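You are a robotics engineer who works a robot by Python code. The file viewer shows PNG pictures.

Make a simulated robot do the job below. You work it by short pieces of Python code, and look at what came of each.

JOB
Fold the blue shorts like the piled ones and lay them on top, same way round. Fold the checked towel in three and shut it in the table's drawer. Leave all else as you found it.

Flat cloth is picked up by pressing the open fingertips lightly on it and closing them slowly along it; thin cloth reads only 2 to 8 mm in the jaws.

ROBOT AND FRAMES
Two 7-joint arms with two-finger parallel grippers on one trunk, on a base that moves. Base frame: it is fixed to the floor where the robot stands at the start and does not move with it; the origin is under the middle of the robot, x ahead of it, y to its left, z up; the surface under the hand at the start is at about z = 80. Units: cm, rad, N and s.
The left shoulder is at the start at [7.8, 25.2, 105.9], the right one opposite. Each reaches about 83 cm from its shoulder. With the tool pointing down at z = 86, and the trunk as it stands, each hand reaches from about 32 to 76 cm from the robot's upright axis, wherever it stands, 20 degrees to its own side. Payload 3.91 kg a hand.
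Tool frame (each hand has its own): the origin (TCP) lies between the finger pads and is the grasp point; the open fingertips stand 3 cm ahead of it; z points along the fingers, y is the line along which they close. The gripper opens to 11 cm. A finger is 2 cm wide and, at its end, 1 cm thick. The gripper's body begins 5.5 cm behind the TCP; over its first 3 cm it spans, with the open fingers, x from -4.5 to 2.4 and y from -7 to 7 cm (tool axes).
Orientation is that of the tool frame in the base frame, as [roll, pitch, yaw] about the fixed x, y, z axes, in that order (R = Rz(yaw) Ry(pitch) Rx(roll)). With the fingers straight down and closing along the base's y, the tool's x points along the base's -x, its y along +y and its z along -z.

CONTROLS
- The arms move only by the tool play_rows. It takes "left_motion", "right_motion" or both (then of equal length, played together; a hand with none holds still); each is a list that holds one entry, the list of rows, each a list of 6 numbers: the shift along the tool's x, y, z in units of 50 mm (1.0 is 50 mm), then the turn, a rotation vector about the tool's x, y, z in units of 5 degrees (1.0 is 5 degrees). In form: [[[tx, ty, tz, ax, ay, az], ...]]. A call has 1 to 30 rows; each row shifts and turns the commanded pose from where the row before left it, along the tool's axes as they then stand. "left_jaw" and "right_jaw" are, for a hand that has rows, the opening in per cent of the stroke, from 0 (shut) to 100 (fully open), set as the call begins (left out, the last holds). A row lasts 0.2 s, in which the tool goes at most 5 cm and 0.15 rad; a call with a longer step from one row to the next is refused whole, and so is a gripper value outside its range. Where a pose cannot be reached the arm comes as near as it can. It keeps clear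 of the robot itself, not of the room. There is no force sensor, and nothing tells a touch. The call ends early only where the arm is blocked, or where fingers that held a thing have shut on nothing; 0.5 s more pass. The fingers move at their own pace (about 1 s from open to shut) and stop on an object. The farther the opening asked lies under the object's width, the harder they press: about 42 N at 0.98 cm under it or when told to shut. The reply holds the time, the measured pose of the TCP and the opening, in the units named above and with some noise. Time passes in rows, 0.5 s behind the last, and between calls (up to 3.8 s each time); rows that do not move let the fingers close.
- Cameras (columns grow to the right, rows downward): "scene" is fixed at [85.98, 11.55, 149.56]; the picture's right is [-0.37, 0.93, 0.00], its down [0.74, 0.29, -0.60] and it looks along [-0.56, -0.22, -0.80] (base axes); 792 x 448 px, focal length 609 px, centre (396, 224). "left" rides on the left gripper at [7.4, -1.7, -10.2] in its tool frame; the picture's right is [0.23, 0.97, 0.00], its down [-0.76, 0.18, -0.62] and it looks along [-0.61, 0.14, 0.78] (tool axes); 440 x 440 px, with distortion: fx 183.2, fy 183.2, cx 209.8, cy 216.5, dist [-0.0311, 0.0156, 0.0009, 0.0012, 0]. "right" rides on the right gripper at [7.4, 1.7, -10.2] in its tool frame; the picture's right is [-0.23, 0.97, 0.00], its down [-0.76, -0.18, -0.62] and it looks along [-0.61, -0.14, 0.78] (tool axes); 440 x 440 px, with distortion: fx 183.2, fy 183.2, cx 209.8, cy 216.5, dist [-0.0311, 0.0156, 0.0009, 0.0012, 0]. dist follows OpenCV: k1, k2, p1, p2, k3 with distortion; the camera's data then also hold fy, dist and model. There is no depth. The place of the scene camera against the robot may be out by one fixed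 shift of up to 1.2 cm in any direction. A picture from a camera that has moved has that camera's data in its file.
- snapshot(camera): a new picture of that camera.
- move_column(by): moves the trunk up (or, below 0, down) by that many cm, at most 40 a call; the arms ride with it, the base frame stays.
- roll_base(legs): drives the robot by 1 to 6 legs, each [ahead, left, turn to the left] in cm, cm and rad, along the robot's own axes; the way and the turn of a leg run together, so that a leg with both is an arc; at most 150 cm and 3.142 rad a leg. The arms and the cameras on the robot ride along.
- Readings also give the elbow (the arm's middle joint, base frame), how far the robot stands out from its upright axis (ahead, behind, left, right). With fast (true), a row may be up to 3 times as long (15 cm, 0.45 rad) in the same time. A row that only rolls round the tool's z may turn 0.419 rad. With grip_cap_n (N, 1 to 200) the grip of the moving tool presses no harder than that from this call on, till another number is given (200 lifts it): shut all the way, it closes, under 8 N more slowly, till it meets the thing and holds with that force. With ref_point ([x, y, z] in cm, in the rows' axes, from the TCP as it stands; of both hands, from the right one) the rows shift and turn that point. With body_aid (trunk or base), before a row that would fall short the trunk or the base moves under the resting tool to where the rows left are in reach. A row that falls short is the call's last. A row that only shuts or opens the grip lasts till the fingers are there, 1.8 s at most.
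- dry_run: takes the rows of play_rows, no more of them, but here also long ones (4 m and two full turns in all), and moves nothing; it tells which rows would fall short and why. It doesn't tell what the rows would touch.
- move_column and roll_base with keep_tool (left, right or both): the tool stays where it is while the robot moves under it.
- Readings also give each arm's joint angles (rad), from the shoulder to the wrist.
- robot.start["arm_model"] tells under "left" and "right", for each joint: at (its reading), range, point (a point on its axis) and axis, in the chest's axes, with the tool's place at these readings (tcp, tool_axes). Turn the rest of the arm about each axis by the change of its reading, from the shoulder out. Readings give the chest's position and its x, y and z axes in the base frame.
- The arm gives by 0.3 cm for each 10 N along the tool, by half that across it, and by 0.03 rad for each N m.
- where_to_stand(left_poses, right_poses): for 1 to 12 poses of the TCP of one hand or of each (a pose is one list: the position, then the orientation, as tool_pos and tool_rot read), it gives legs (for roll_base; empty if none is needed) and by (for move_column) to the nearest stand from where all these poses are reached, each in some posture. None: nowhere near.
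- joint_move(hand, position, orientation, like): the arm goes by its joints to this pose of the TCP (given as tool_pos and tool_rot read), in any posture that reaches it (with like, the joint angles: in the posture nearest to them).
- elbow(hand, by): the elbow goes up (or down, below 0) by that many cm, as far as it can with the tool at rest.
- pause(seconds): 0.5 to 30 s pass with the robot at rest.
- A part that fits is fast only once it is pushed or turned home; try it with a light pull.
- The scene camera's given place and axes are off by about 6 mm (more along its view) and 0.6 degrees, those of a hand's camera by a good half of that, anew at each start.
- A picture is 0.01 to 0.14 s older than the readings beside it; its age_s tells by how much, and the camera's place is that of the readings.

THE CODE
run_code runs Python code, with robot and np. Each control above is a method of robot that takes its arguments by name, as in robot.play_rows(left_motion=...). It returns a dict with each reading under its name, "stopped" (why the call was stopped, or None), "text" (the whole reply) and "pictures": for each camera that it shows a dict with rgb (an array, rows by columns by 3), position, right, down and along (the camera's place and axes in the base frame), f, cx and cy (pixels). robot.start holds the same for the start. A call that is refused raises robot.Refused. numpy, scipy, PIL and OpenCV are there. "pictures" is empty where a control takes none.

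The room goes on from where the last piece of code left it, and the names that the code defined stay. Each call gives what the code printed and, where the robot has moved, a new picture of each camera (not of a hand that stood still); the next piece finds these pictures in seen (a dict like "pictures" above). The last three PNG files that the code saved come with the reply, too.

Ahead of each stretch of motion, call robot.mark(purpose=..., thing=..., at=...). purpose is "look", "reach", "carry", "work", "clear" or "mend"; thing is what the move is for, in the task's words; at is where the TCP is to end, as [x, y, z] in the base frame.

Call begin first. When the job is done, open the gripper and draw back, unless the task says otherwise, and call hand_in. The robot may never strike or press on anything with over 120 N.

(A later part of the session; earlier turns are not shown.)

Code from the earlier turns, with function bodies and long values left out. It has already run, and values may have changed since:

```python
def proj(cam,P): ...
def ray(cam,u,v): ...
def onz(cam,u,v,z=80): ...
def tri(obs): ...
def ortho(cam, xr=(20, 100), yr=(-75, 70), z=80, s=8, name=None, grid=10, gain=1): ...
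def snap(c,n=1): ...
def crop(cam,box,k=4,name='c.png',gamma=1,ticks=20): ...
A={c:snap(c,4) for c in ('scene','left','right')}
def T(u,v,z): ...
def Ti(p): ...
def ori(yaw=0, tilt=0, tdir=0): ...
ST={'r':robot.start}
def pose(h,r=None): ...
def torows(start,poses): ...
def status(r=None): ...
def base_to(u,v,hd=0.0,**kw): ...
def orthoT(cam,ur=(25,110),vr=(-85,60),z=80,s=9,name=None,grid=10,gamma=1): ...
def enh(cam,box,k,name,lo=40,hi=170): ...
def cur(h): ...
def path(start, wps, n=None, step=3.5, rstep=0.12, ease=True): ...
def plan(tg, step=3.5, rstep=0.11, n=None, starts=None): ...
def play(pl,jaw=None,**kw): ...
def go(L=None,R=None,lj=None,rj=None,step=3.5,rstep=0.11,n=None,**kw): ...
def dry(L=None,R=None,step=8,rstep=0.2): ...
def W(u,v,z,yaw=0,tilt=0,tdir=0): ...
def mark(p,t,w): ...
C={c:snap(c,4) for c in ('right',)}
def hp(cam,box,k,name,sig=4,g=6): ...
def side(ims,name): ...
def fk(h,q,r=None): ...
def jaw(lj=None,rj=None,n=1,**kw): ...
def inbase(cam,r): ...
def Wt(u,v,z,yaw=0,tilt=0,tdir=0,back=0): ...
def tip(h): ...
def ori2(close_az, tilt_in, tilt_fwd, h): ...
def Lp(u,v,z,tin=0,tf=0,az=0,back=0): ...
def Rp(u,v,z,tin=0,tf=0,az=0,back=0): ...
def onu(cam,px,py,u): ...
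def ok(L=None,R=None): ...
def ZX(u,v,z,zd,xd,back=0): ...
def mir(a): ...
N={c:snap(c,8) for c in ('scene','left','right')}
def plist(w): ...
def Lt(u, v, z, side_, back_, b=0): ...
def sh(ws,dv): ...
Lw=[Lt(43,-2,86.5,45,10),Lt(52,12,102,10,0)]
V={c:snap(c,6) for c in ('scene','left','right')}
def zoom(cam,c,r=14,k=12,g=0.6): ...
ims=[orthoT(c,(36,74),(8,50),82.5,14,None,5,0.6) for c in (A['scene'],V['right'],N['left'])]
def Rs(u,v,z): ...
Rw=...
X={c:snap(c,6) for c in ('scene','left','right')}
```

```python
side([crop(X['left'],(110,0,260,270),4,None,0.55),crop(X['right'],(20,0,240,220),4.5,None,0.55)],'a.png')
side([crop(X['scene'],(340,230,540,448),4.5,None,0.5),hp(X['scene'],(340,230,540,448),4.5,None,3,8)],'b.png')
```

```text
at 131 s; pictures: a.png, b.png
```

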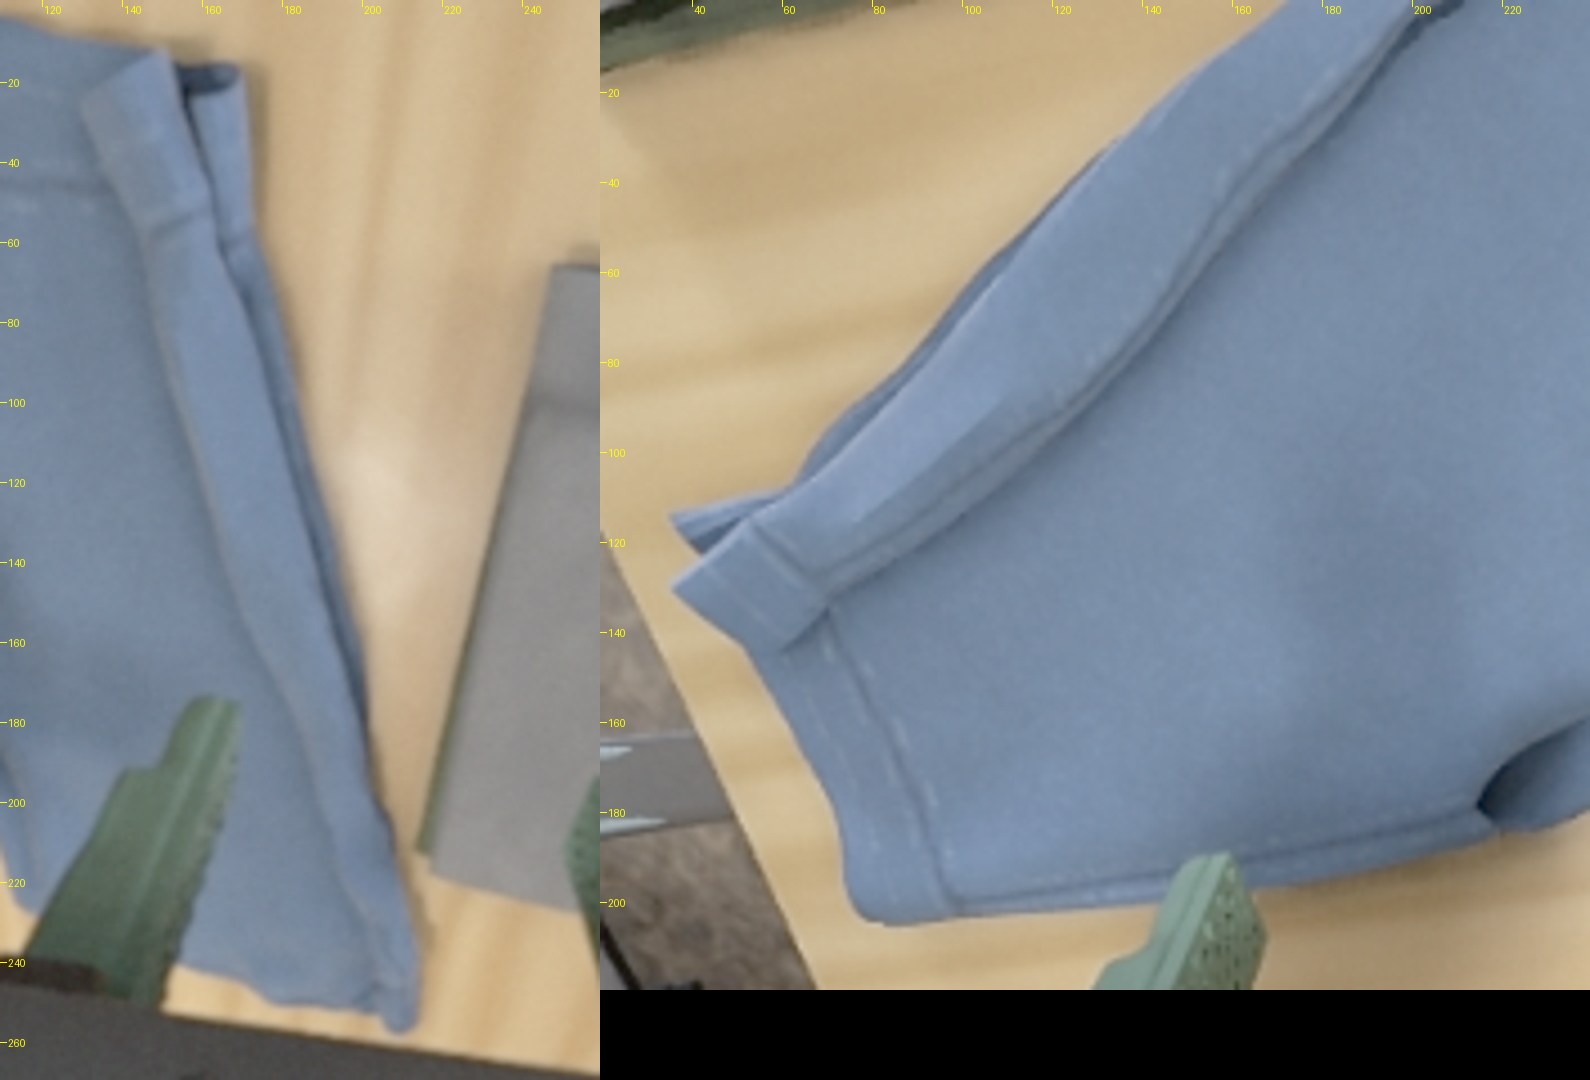

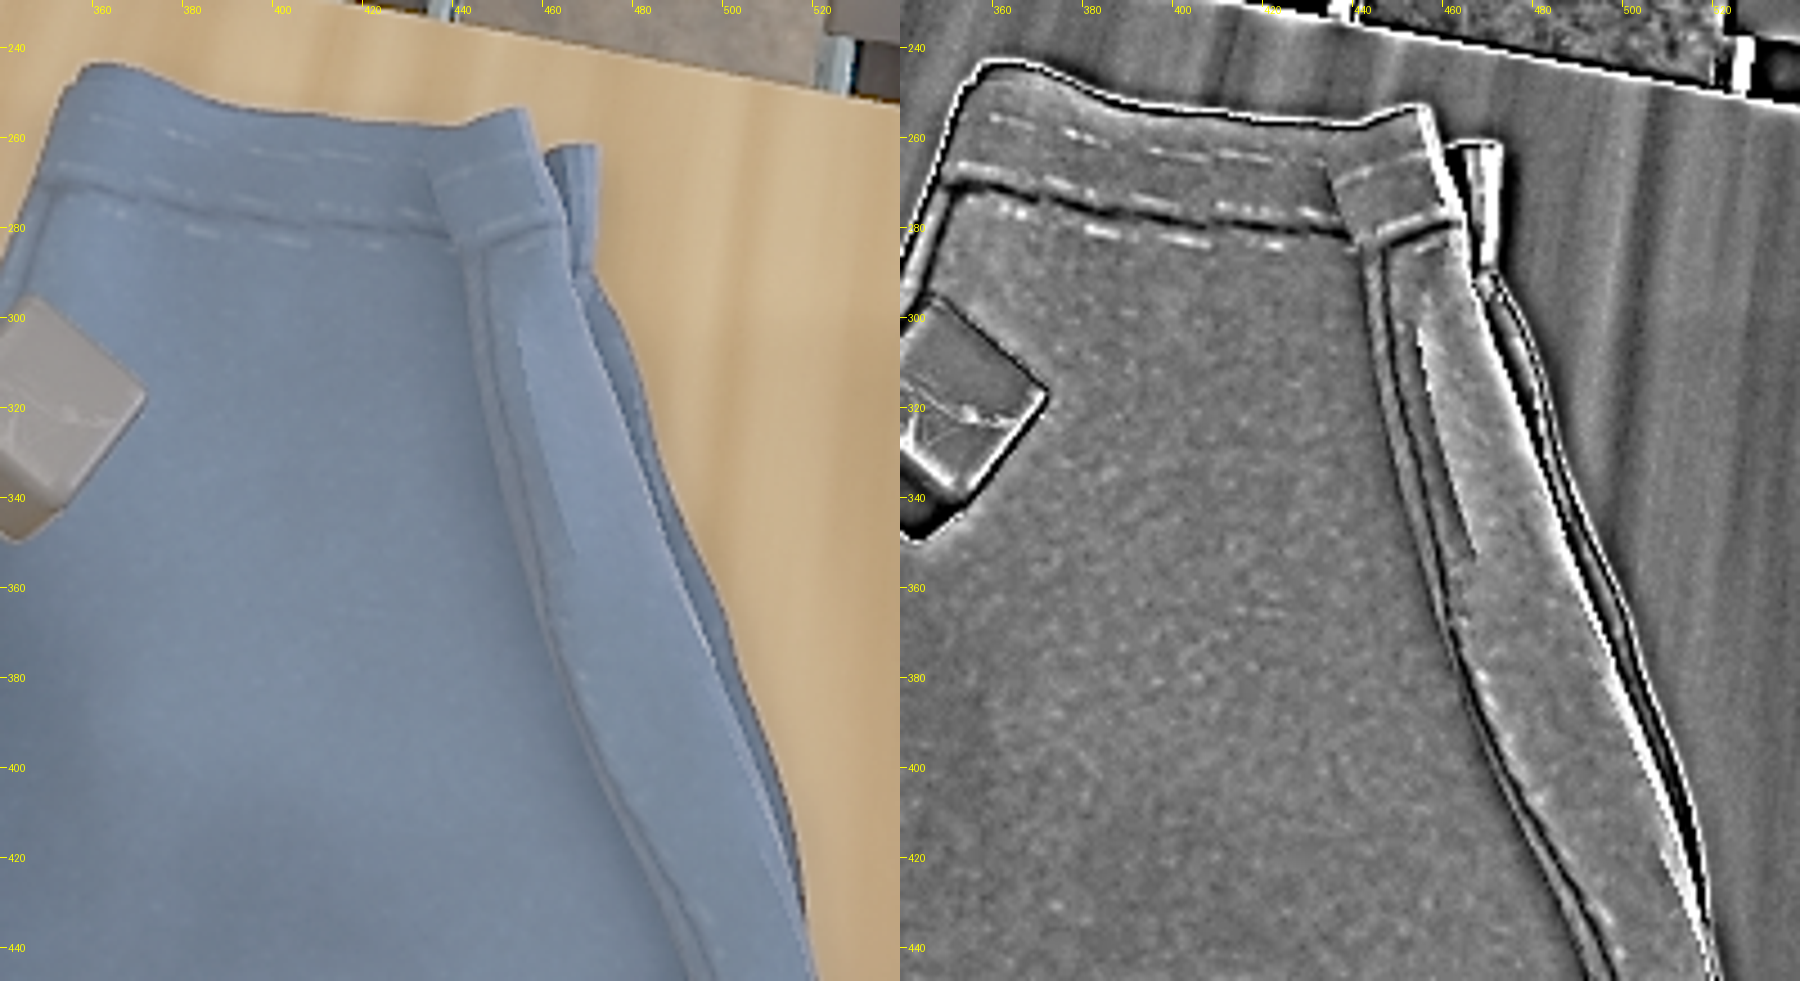

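```python
def Rs2(u,v,z): return Wt(u,v,z,-80,25,100)
Rw=[Rs2(69,-3,85),Rs2(69,-3,80.75),Rs2(69,-6.6,80.75),Rs2(69,-6.6,86)]
mark('work','blue shorts',Rw[2])
go(R=Rw[:2],rj=100);print(tip('right'))
go(R=Rw[2:3],step=1.2);print(tip('right'))
Y={c:snap(c,4) for c in ('scene','left','right')}
side([orthoT(Y['left'],(35,92),(-28,22),81.3,13,None,5,0.6),orthoT(Y['right'],(35,92),(-28,22),81.3,13,None,5,0.6),orthoT(Y['scene'],(35,92),(-28,22),81.3,13,None,5,0.6)],'a.png')
```

```text
[69.01382019 -2.94851453 80.82574549]
[69.04703723 -6.57189646 80.76574549]
at 134 s; pictures: scene, right, a.png
```

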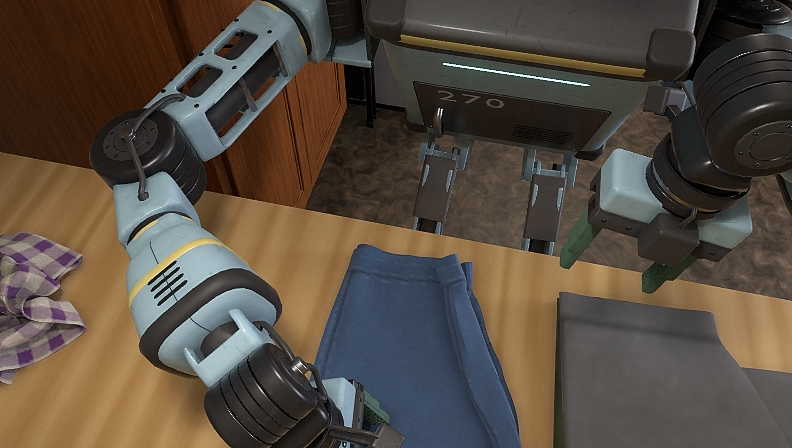

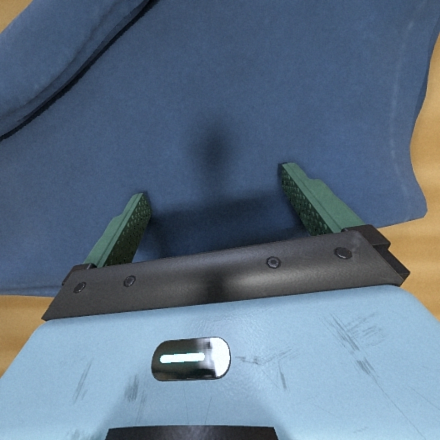

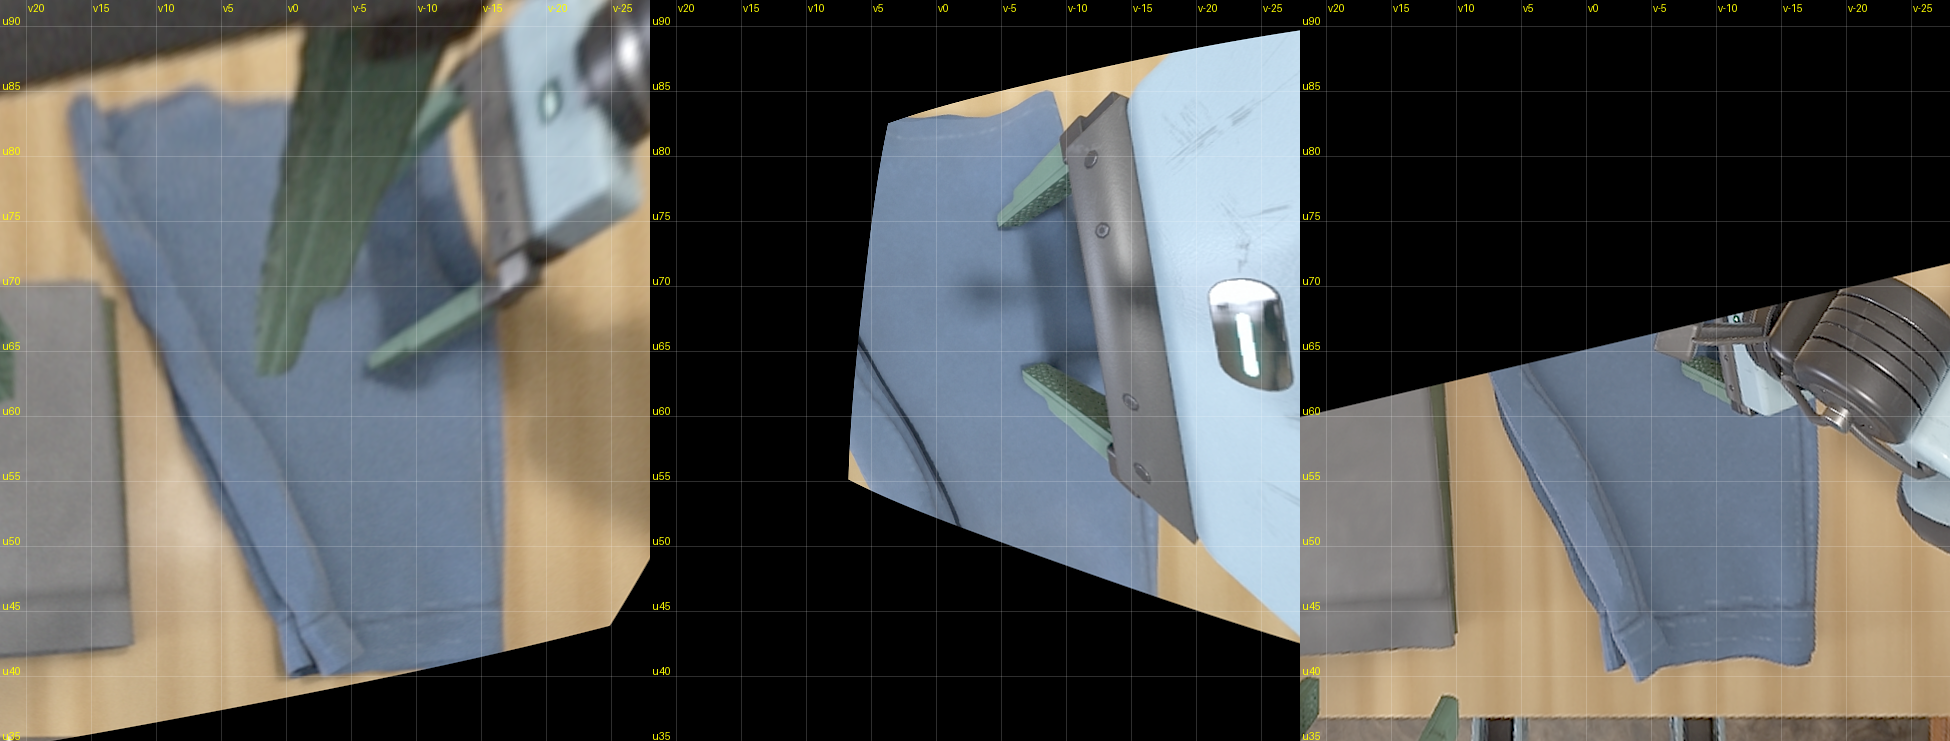

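```python
mark('mend','blue shorts',Rs2(69,-9.6,80.35))
go(R=[Rs2(69,-6.6,80.35)],n=2);print(tip('right'))
go(R=[Rs2(69,-9.6,80.35)],step=1.2);print(tip('right'))
Y={c:snap(c,4) for c in ('scene','left','right')}
side([orthoT(Y['left'],(35,92),(-28,22),81.3,13,None,5,0.6),orthoT(Y['right'],(35,92),(-28,22),81.3,13,None,5,0.6),orthoT(Y['scene'],(35,92),(-28,22),81.3,13,None,5,0.6)],'a.png')
```

```text
[69.03472704 -6.558052   80.43574549]
[69.04493653 -9.56656088 80.4383063 ]
at 136 s; pictures: scene, right, a.png
```

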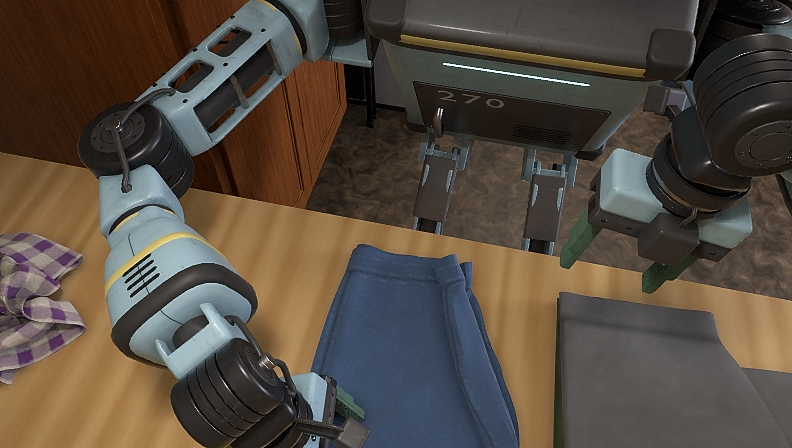

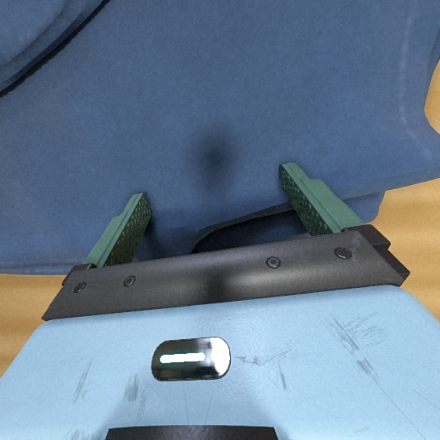

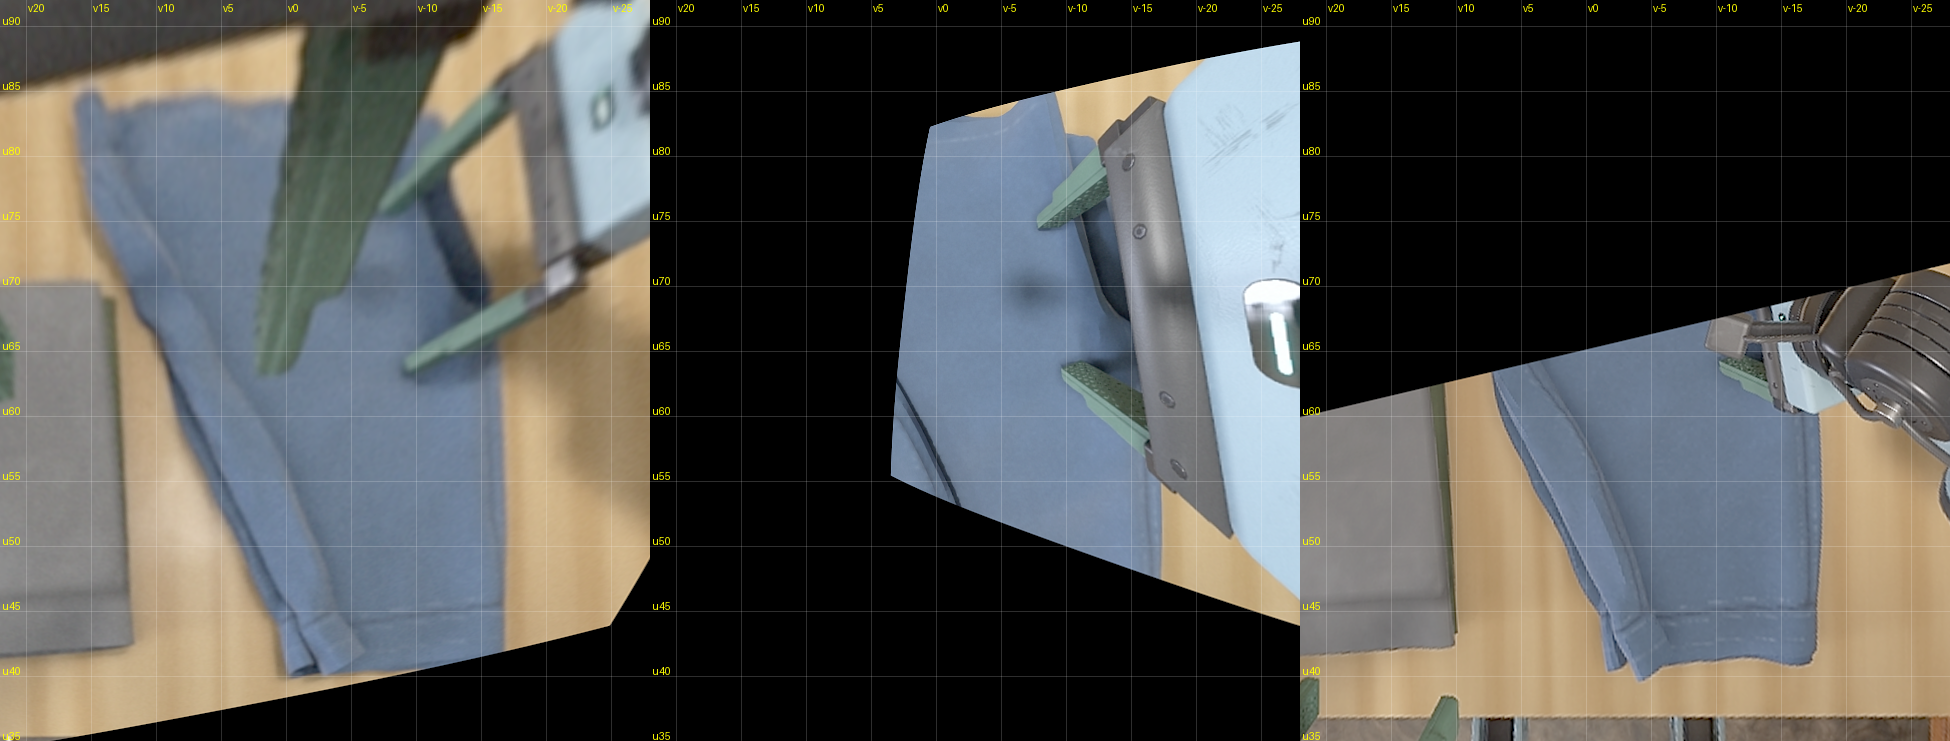

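```python
def Rs3(u,v,z): return Wt(u,v,z,-69,32,111)
def Ls3(u,v,z): return Lt(u,v,z,-12,-20)
Rw=[Rs2(68.5,-9.8,85),Rs3(51,-8.5,86),Rs3(49.8,-6.3,80.7)]
Lw=[Lt(57,12,101,8,-3),Ls3(77,7.2,87),Ls3(77.5,7.3,81.1)]
Rw2=[Rs3(49.5,-2,80.7),Rs3(48.8,5.8,80.7)];Lw2=[Ls3(77.2,11.5,81.1),Ls3(76.5,20,81.1)]
if ok(Lw+Lw2,Rw+Rw2):
    mark('work','blue shorts',Rw2[-1])
    go(L=Lw,R=Rw,lj=0,rstep=0.14);print(tip('left'),tip('right'))
    go(L=Lw2,R=Rw2,step=2);print(tip('left'),tip('right'))
    Lw=[Ls3(76,20.5,87),Lp(67,10,99,25,0)];Rw=[Rs3(49,5,87),Rp(65,-14,99,25,0)]
    mark('reach','blue shorts',Lw[-1])
    if ok(Lw,Rw): go(L=Lw,R=Rw,lj=73,rj=73,rstep=0.14)
status()
Y={c:snap(c,4) for c in ('scene','left','right')}
side([orthoT(Y['left'],(35,92),(-28,22),81,13,None,5,0.6),orthoT(Y['right'],(35,92),(-28,22),81,13,None,5,0.6),orthoT(Y['scene'],(35,92),(-28,22),81,13,None,5,0.6)],'a.png')
```

```text
[77.51350317  7.34797576 81.1955167 ] [49.81462796 -6.2651016  80.81348187]
[76.52509395 20.0594664  81.21432154] [48.87029355  5.78604792 80.83031513]
left T [ 66.94  11.28 101.78] z [-0.   -0.42 -0.91] y [-1. -0.  0.] w 8.03 elb [ 47.  41. 109.] q [ 2.2   0.57 -1.28  1.48 -1.28  1.55 -0.6 ]
right T [ 65.03 -15.27 101.74] z [-0.    0.42 -0.91] y [ 1. -0. -0.] w 7.99 elb [ 45. -44. 109.] q [ 2.2   0.69 -1.27  1.58 -1.25  1.56 -0.61]
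t 145.2 base [10.1  0.1] 0.001 chest [ 16.   -0.  107.1] out [63.0, 31.0, 48.0, 52.0] trunk [-32.3, 19.1] stopped None
at 145 s; pictures: scene, right, left, a.png
```

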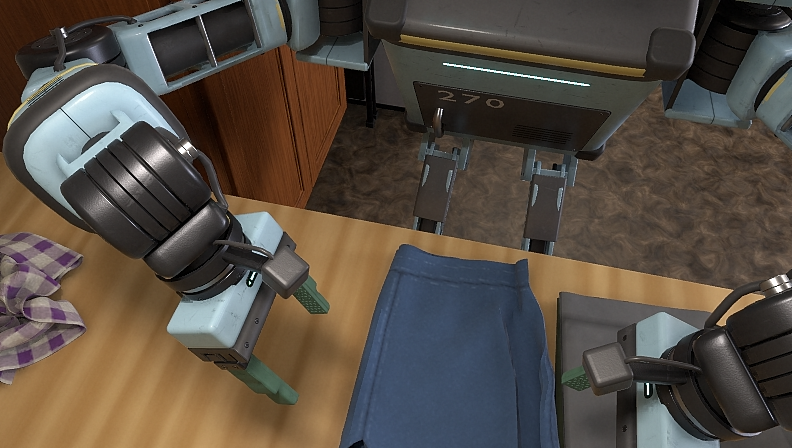

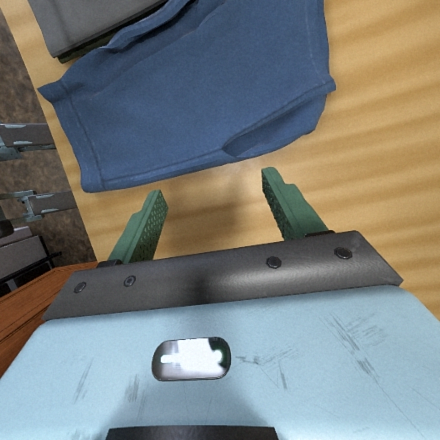

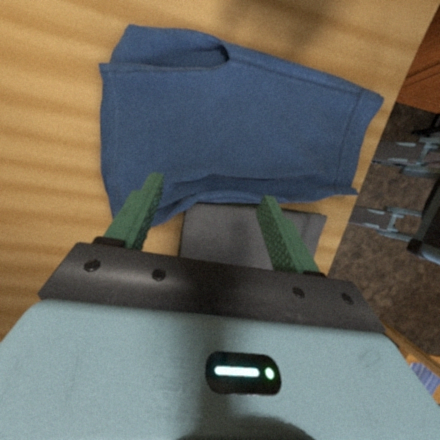

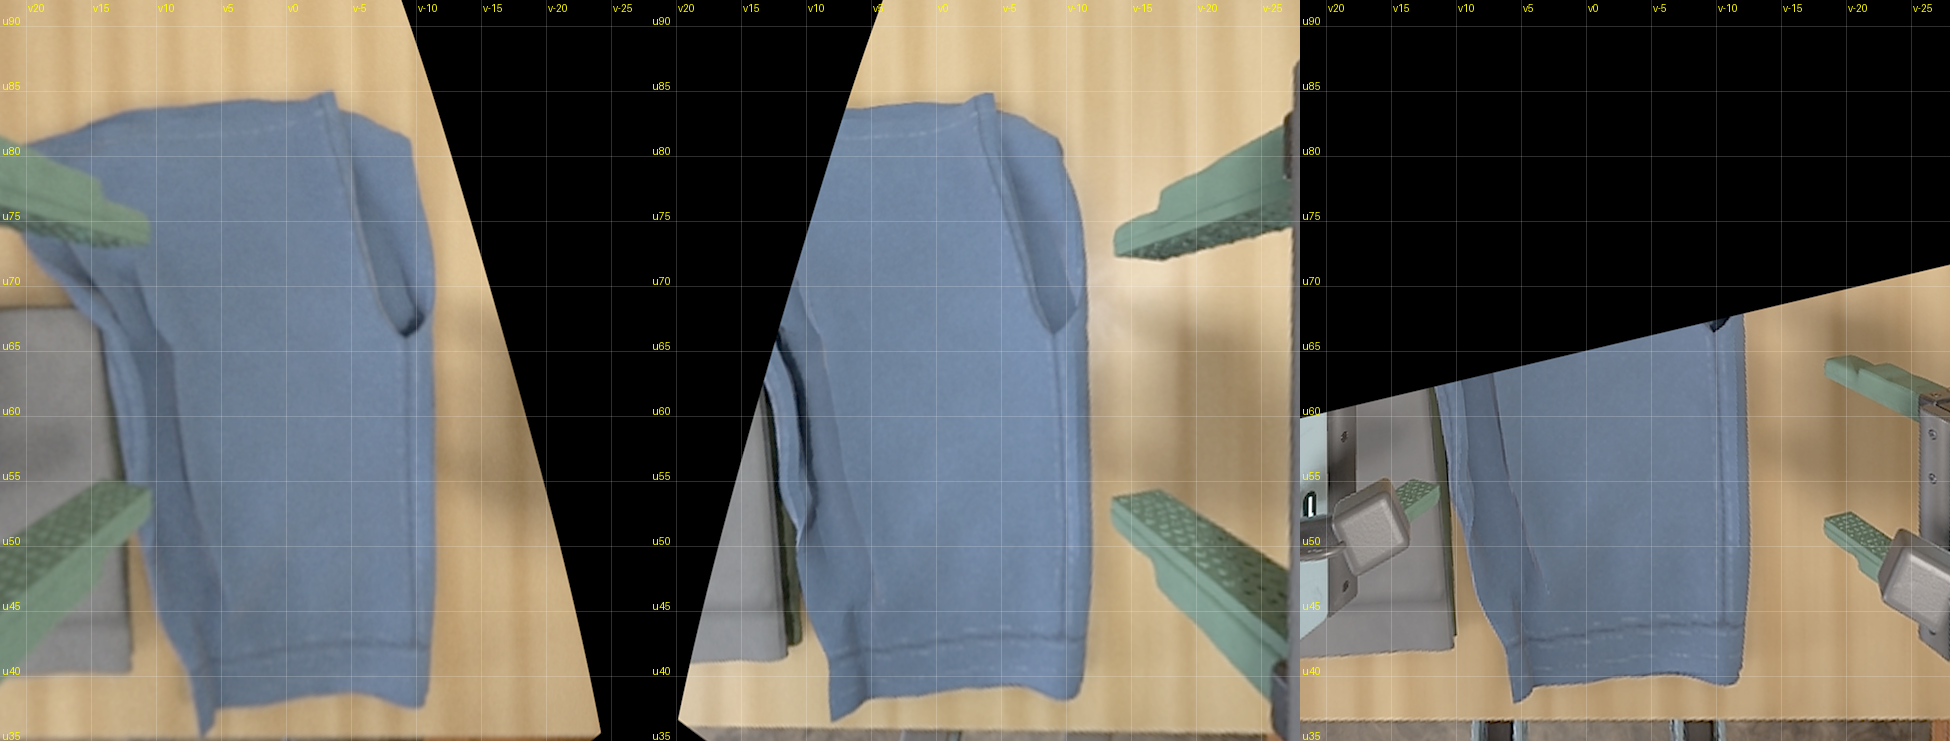

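```python
def Rq(u,v,z): return Wt(u,v,z,-168,10,12)
Rw=[Rq(71.5,-6.5,87),Rq(72,-6.0,80.1)]
Lw=[Lp(66,13,101,25,0),Lp(66,14,102,25,0)]
mark('mend','blue shorts',Rq(72,-8.8,81.5))
go(R=Rw,L=Lw,rj=55,rstep=0.14);print(tip('right'))
go(R=[Rq(71.5,-3.4,80.1)],rj=0,n=3);print(tip('right'),ST['r']['right_width'])
Z={c:snap(c,4) for c in ('left','right')}
side([crop(Z['left'],(70,0,400,250),3,None,0.55),crop(Z['right'],(80,80,340,280),3.5,None,0.55)],'a.png')
```

```text
[72.05885637 -6.00001549 80.1337738 ]
[71.47015503 -3.33602774 80.2137738 ] 0.38
at 150 s; pictures: scene, right, left, a.png
```

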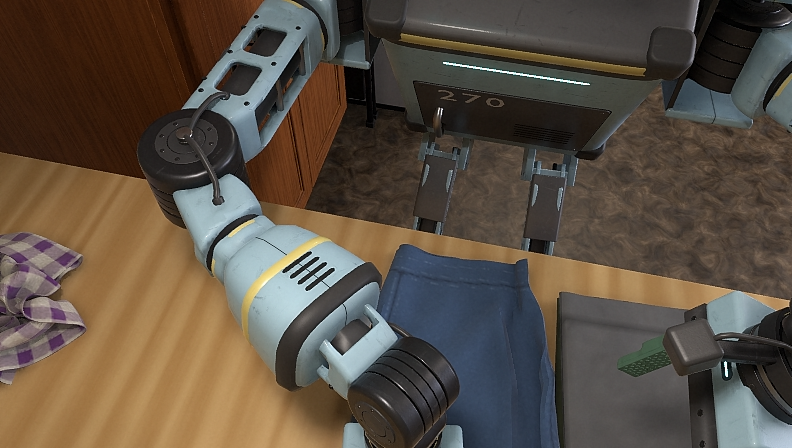

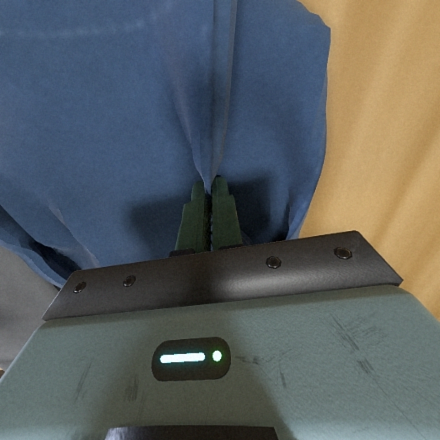

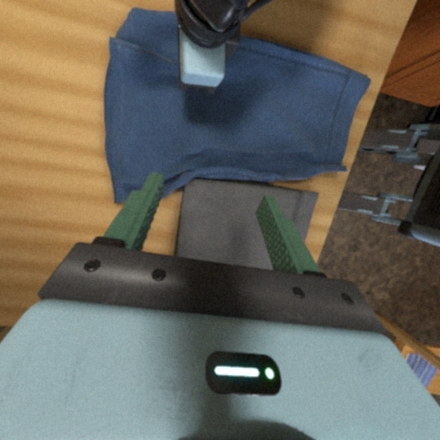

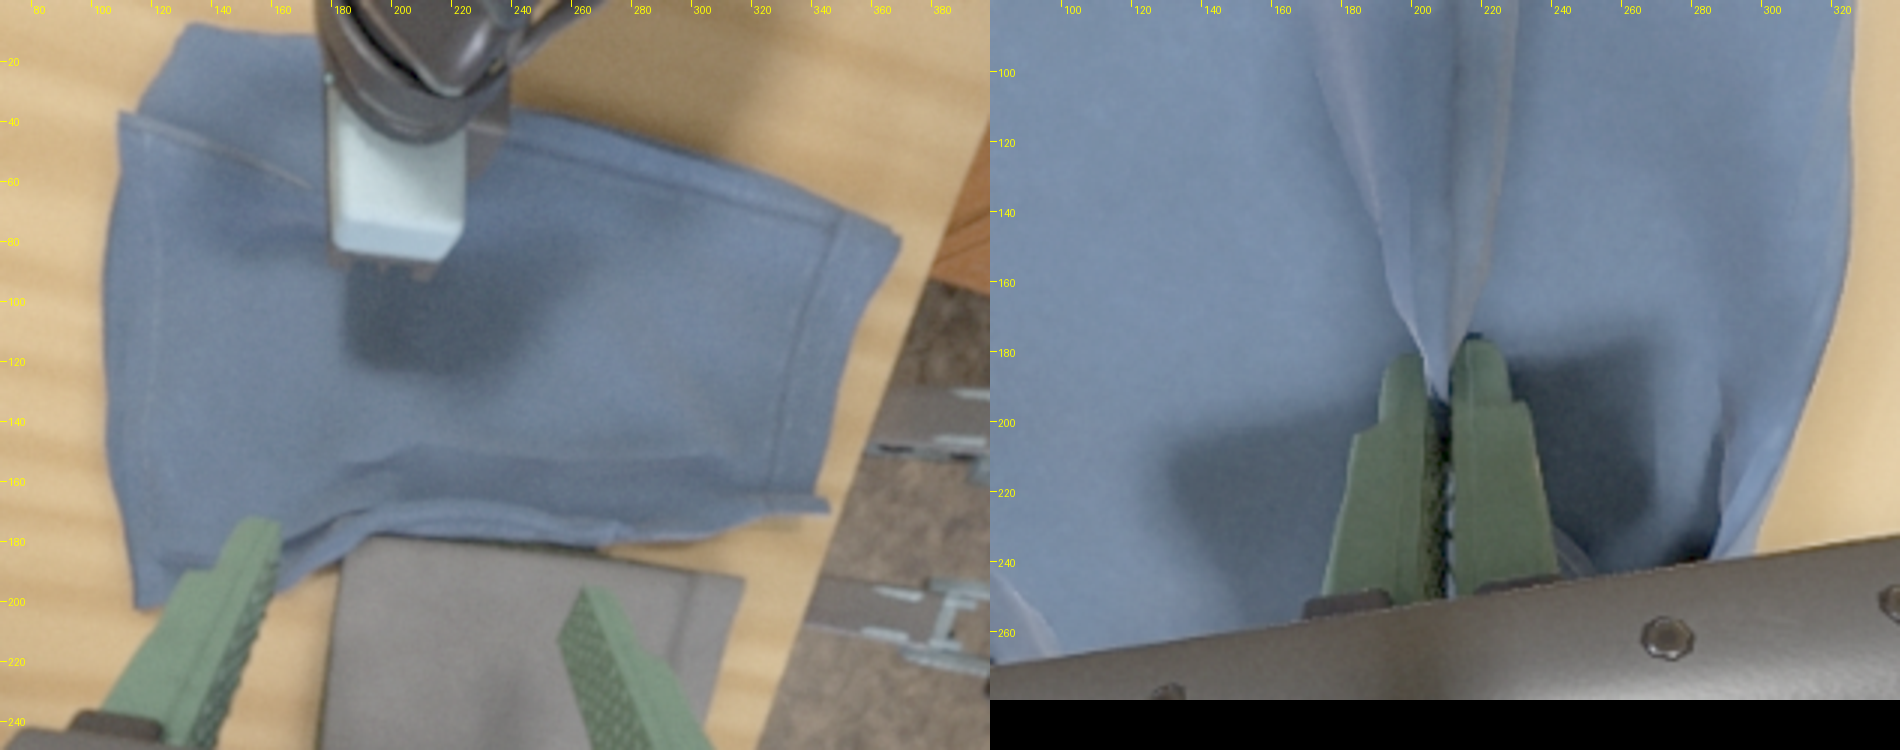

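```python
go(R=[Rq(71.6,-4.5,81.8),Rq(72.2,-9.5,81.5)],step=1.5)
Z={c:snap(c,4) for c in ('scene','left','right')}
side([orthoT(Z['left'],(33,90),(-25,25),81,13,None,5,0.6),orthoT(Z['right'],(33,90),(-25,25),81,13,None,5,0.6),orthoT(Z['scene'],(33,90),(-25,25),81,13,None,5,0.6)],'a.png')
```

```text
at 152 s; pictures: scene, right, a.png
```

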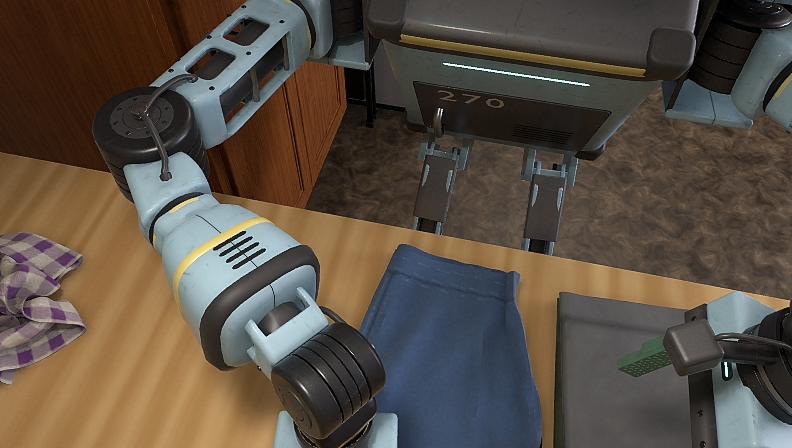

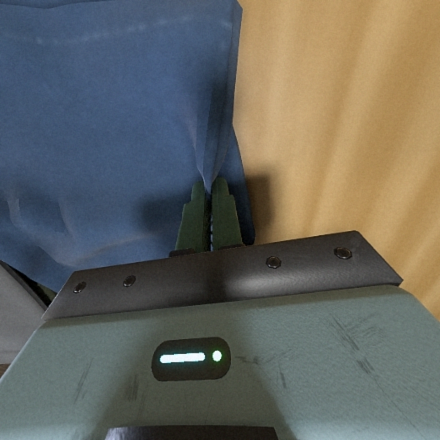

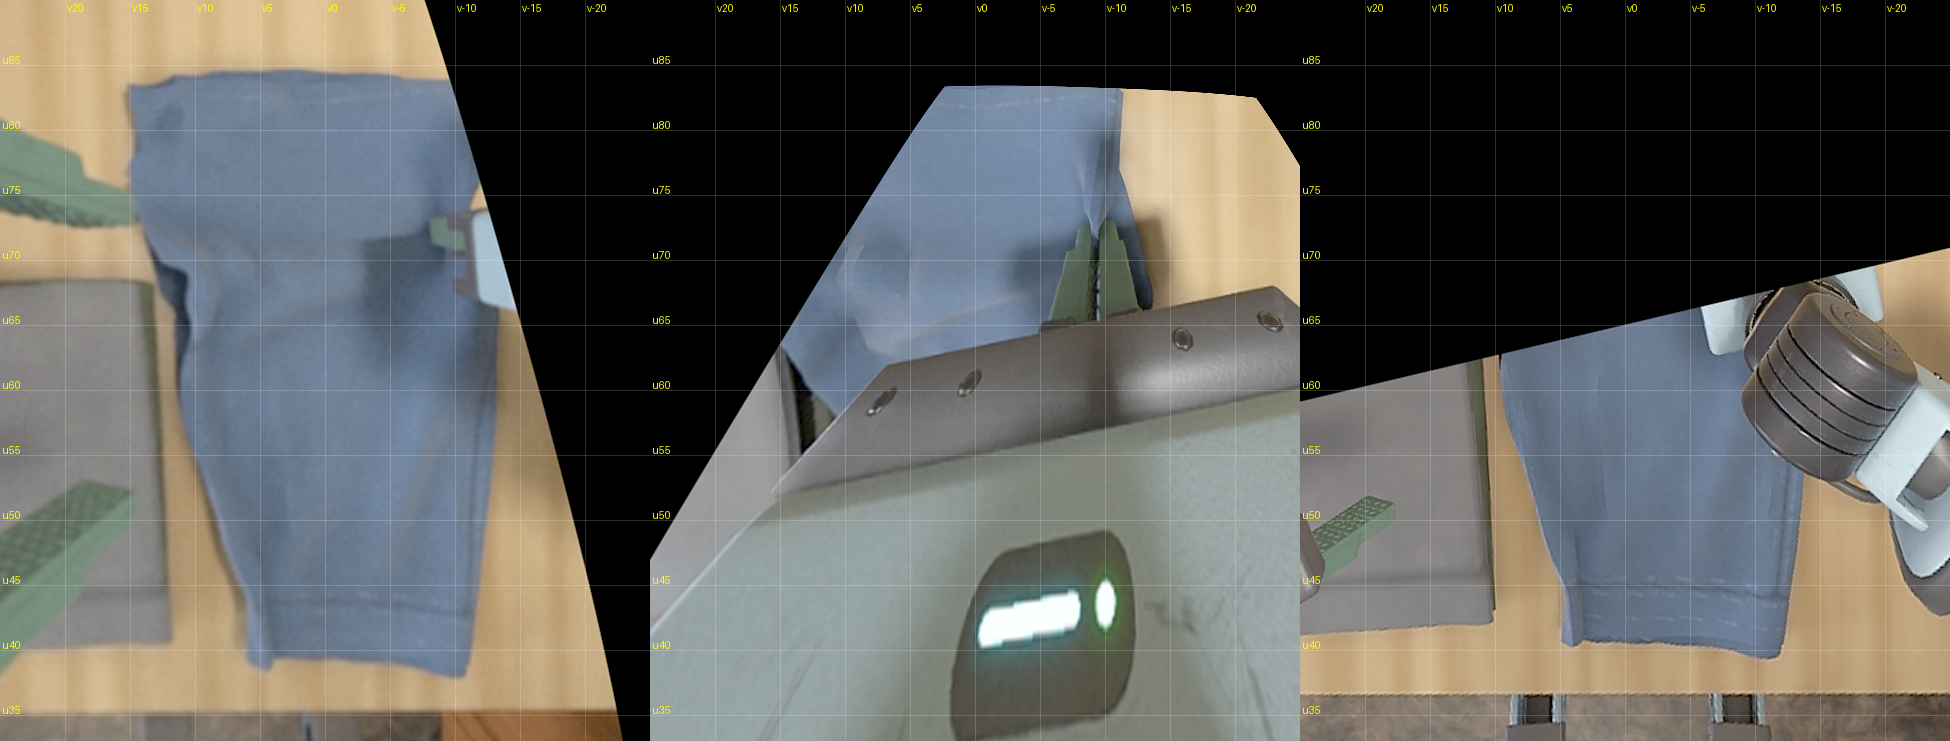

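```python
go(R=[Rq(72.2,-9.4,80.9)],n=2)
mark('clear','blue shorts',Rq(71,-10,87))
jaw(rj=45)
Rw=[Rq(71.5,-9.6,86),Rp(64.2,-12,90,25,0,-5)]
Lw=[Lp(66,12.5,98,25,0,-2),Lp(65.6,11,90,25,0,-5)]
mark('reach','blue shorts',Rp(64.2,-9.3,80.3,25,0,-5))
if ok(Lw,Rw): go(L=Lw,R=Rw,lj=72,rj=72,rstep=0.14)
Z={c:snap(c,4) for c in ('scene','left','right')}
side([orthoT(Z['left'],(33,90),(-25,25),81,13,None,5,0.6),orthoT(Z['right'],(33,90),(-25,25),81,13,None,5,0.6),orthoT(Z['scene'],(33,90),(-25,25),81,13,None,5,0.6)],'a.png')
print(Ti(cur('left')[1][:,1]),Ti(cur('right')[1][:,1]))
```

```text
t 153.4 widths 8.03 4.97 z 104.79 83.92
[-0.9961947   0.07898993 -0.03683361] [ 0.9961947  -0.07898993 -0.03683361]
at 156 s; pictures: scene, right, left, a.png
```

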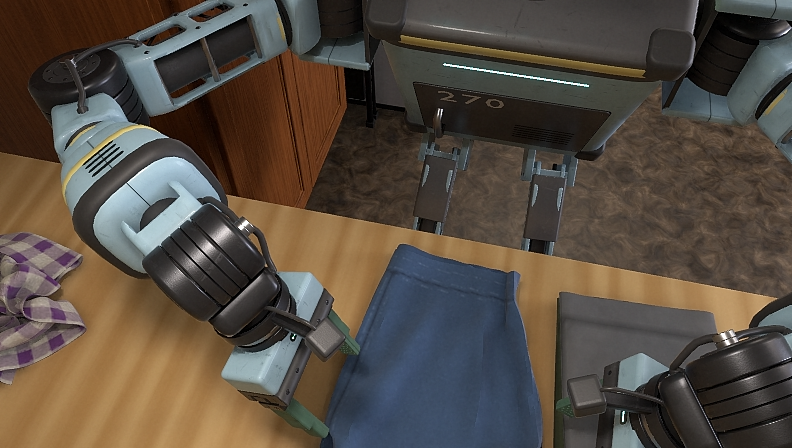

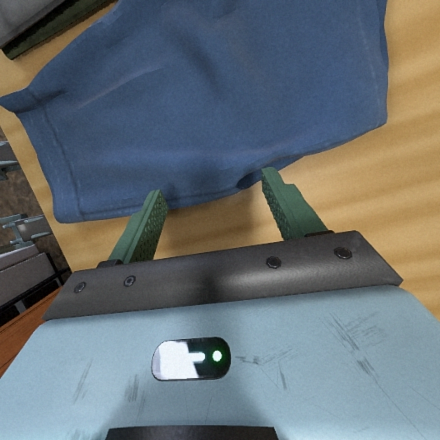

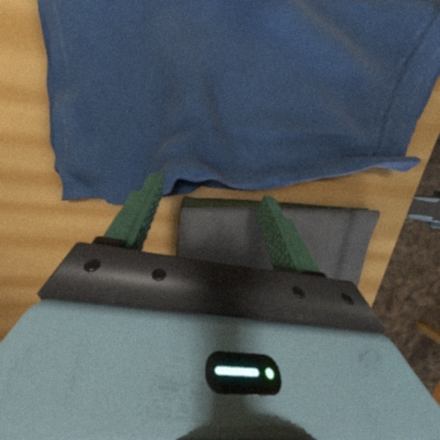

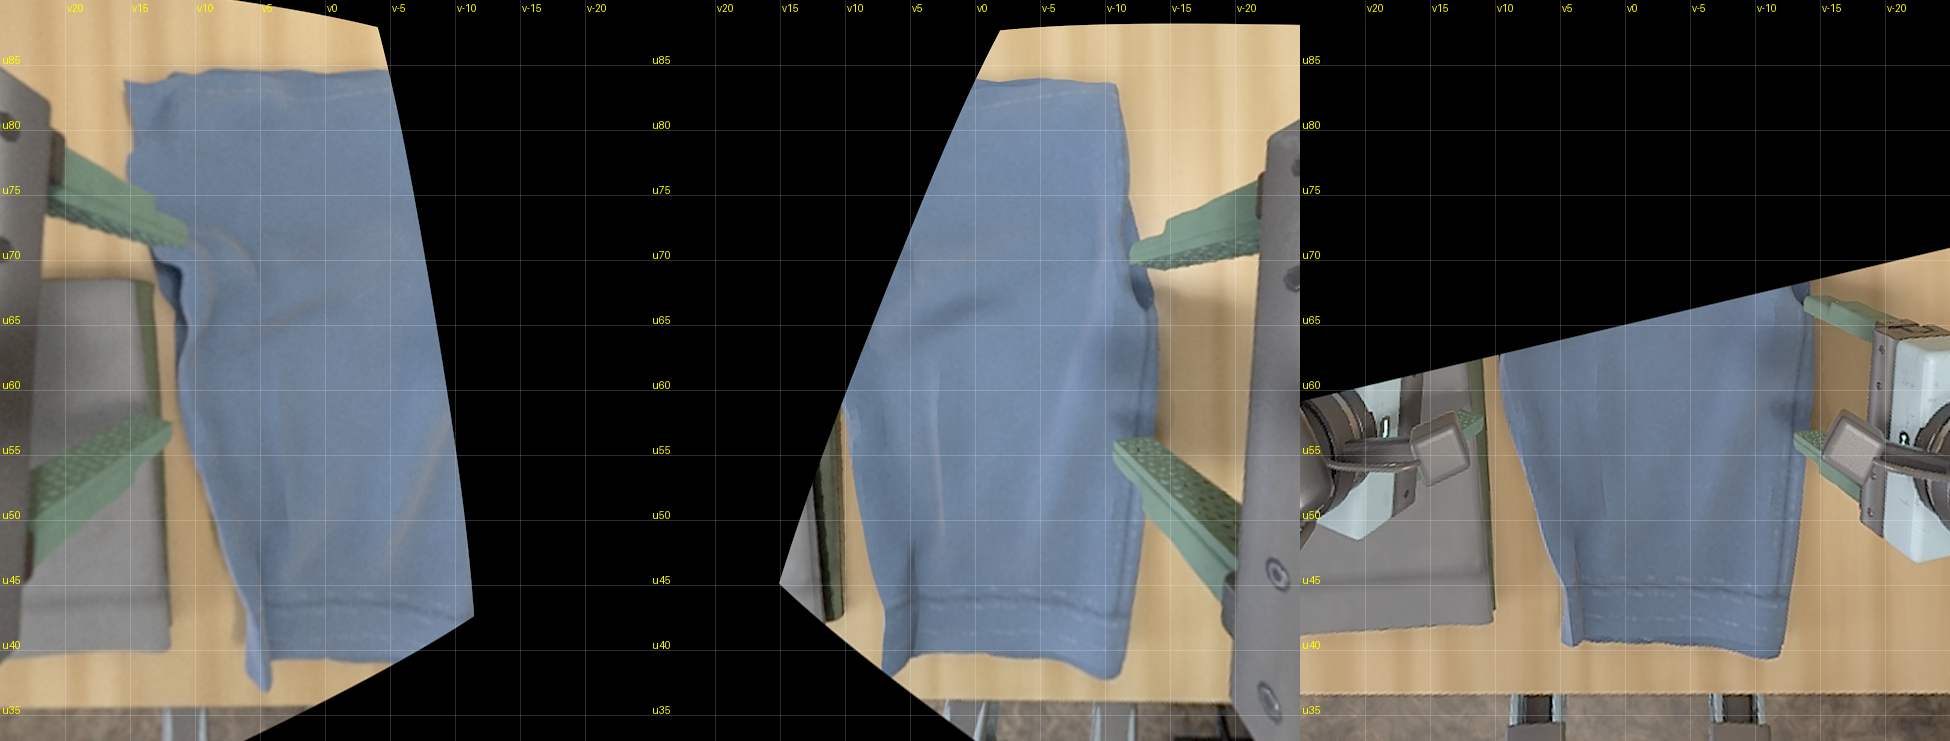

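```python
def Ld(u,v,z,b=0): return Wt(u,v,z,87,25,-93,b)
def Rd(u,v,z,b=0): return Wt(u,v,z,-93,25,87,b)
Lw=[Ld(65.3,7.5,80.6,4),Ld(65.3,7.5,80.6)];Rw=[Rd(64.4,-9.5,80.0,4),Rd(64.4,-9.5,80.0)]
if ok(Lw,Rw):
    go(L=Lw,R=Rw,step=2.6);print(tip('left'),tip('right'))
    mark('work','blue shorts',Lw[-1])
    jaw(lj=0,rj=0);print(tip('left'),tip('right'))
```

```text
left off by [0.06 0.08 0.37] 0.01
right off by [ 0.01 -0.07  0.32] 0.002
[65.38513857  7.58498365 80.9682797 ] [64.41514692 -9.56615008 80.32319503]
t 160.7 widths 0.79 0.7 z 83.73 83.25
[65.34671937  7.50464552 81.01963306] [64.53479857 -9.41941568 80.53840618]
at 161 s; pictures: scene, right, left
```

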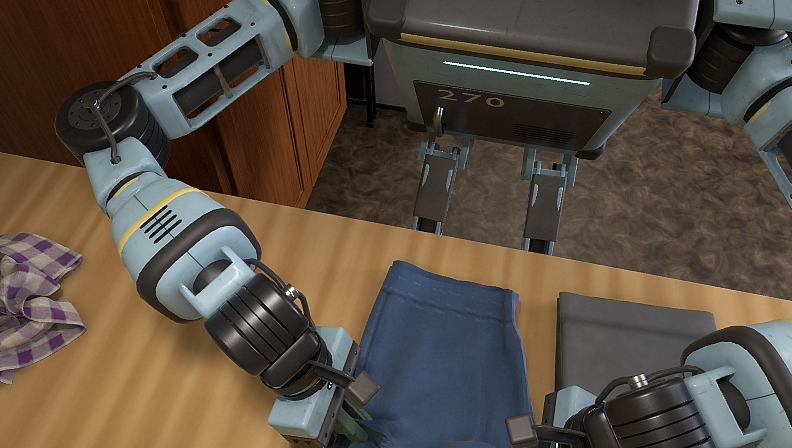

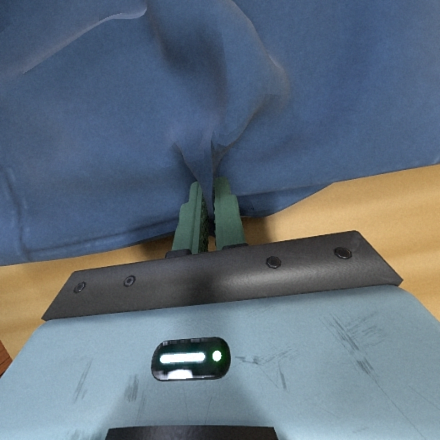

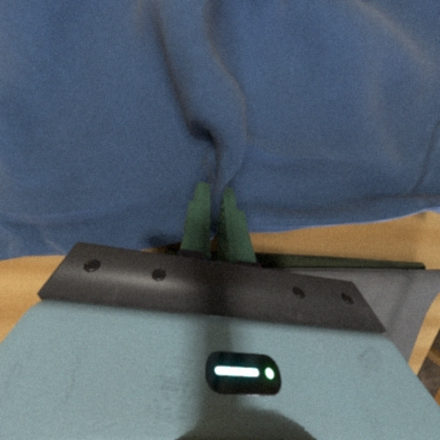

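```python
mark('work','blue shorts',Ld(65.3,7.5,88))
go(L=[Ld(65.3,7.6,88)],R=[Rd(64.4,-9.6,87.6)],step=2.2);print(ST['r']['left_width'],ST['r']['right_width'])
Z={c:snap(c,4) for c in ('scene','left','right')}
side([crop(Z['left'],(0,0,440,300),2.1,None,0.55),crop(Z['right'],(0,0,440,300),2.1,None,0.55)],'a.png')
crop(Z['scene'],(250,230,600,448),4,'b.png',0.55)
```

```text
0.79 0.67
at 162 s; pictures: scene, right, left, a.png, b.png
```

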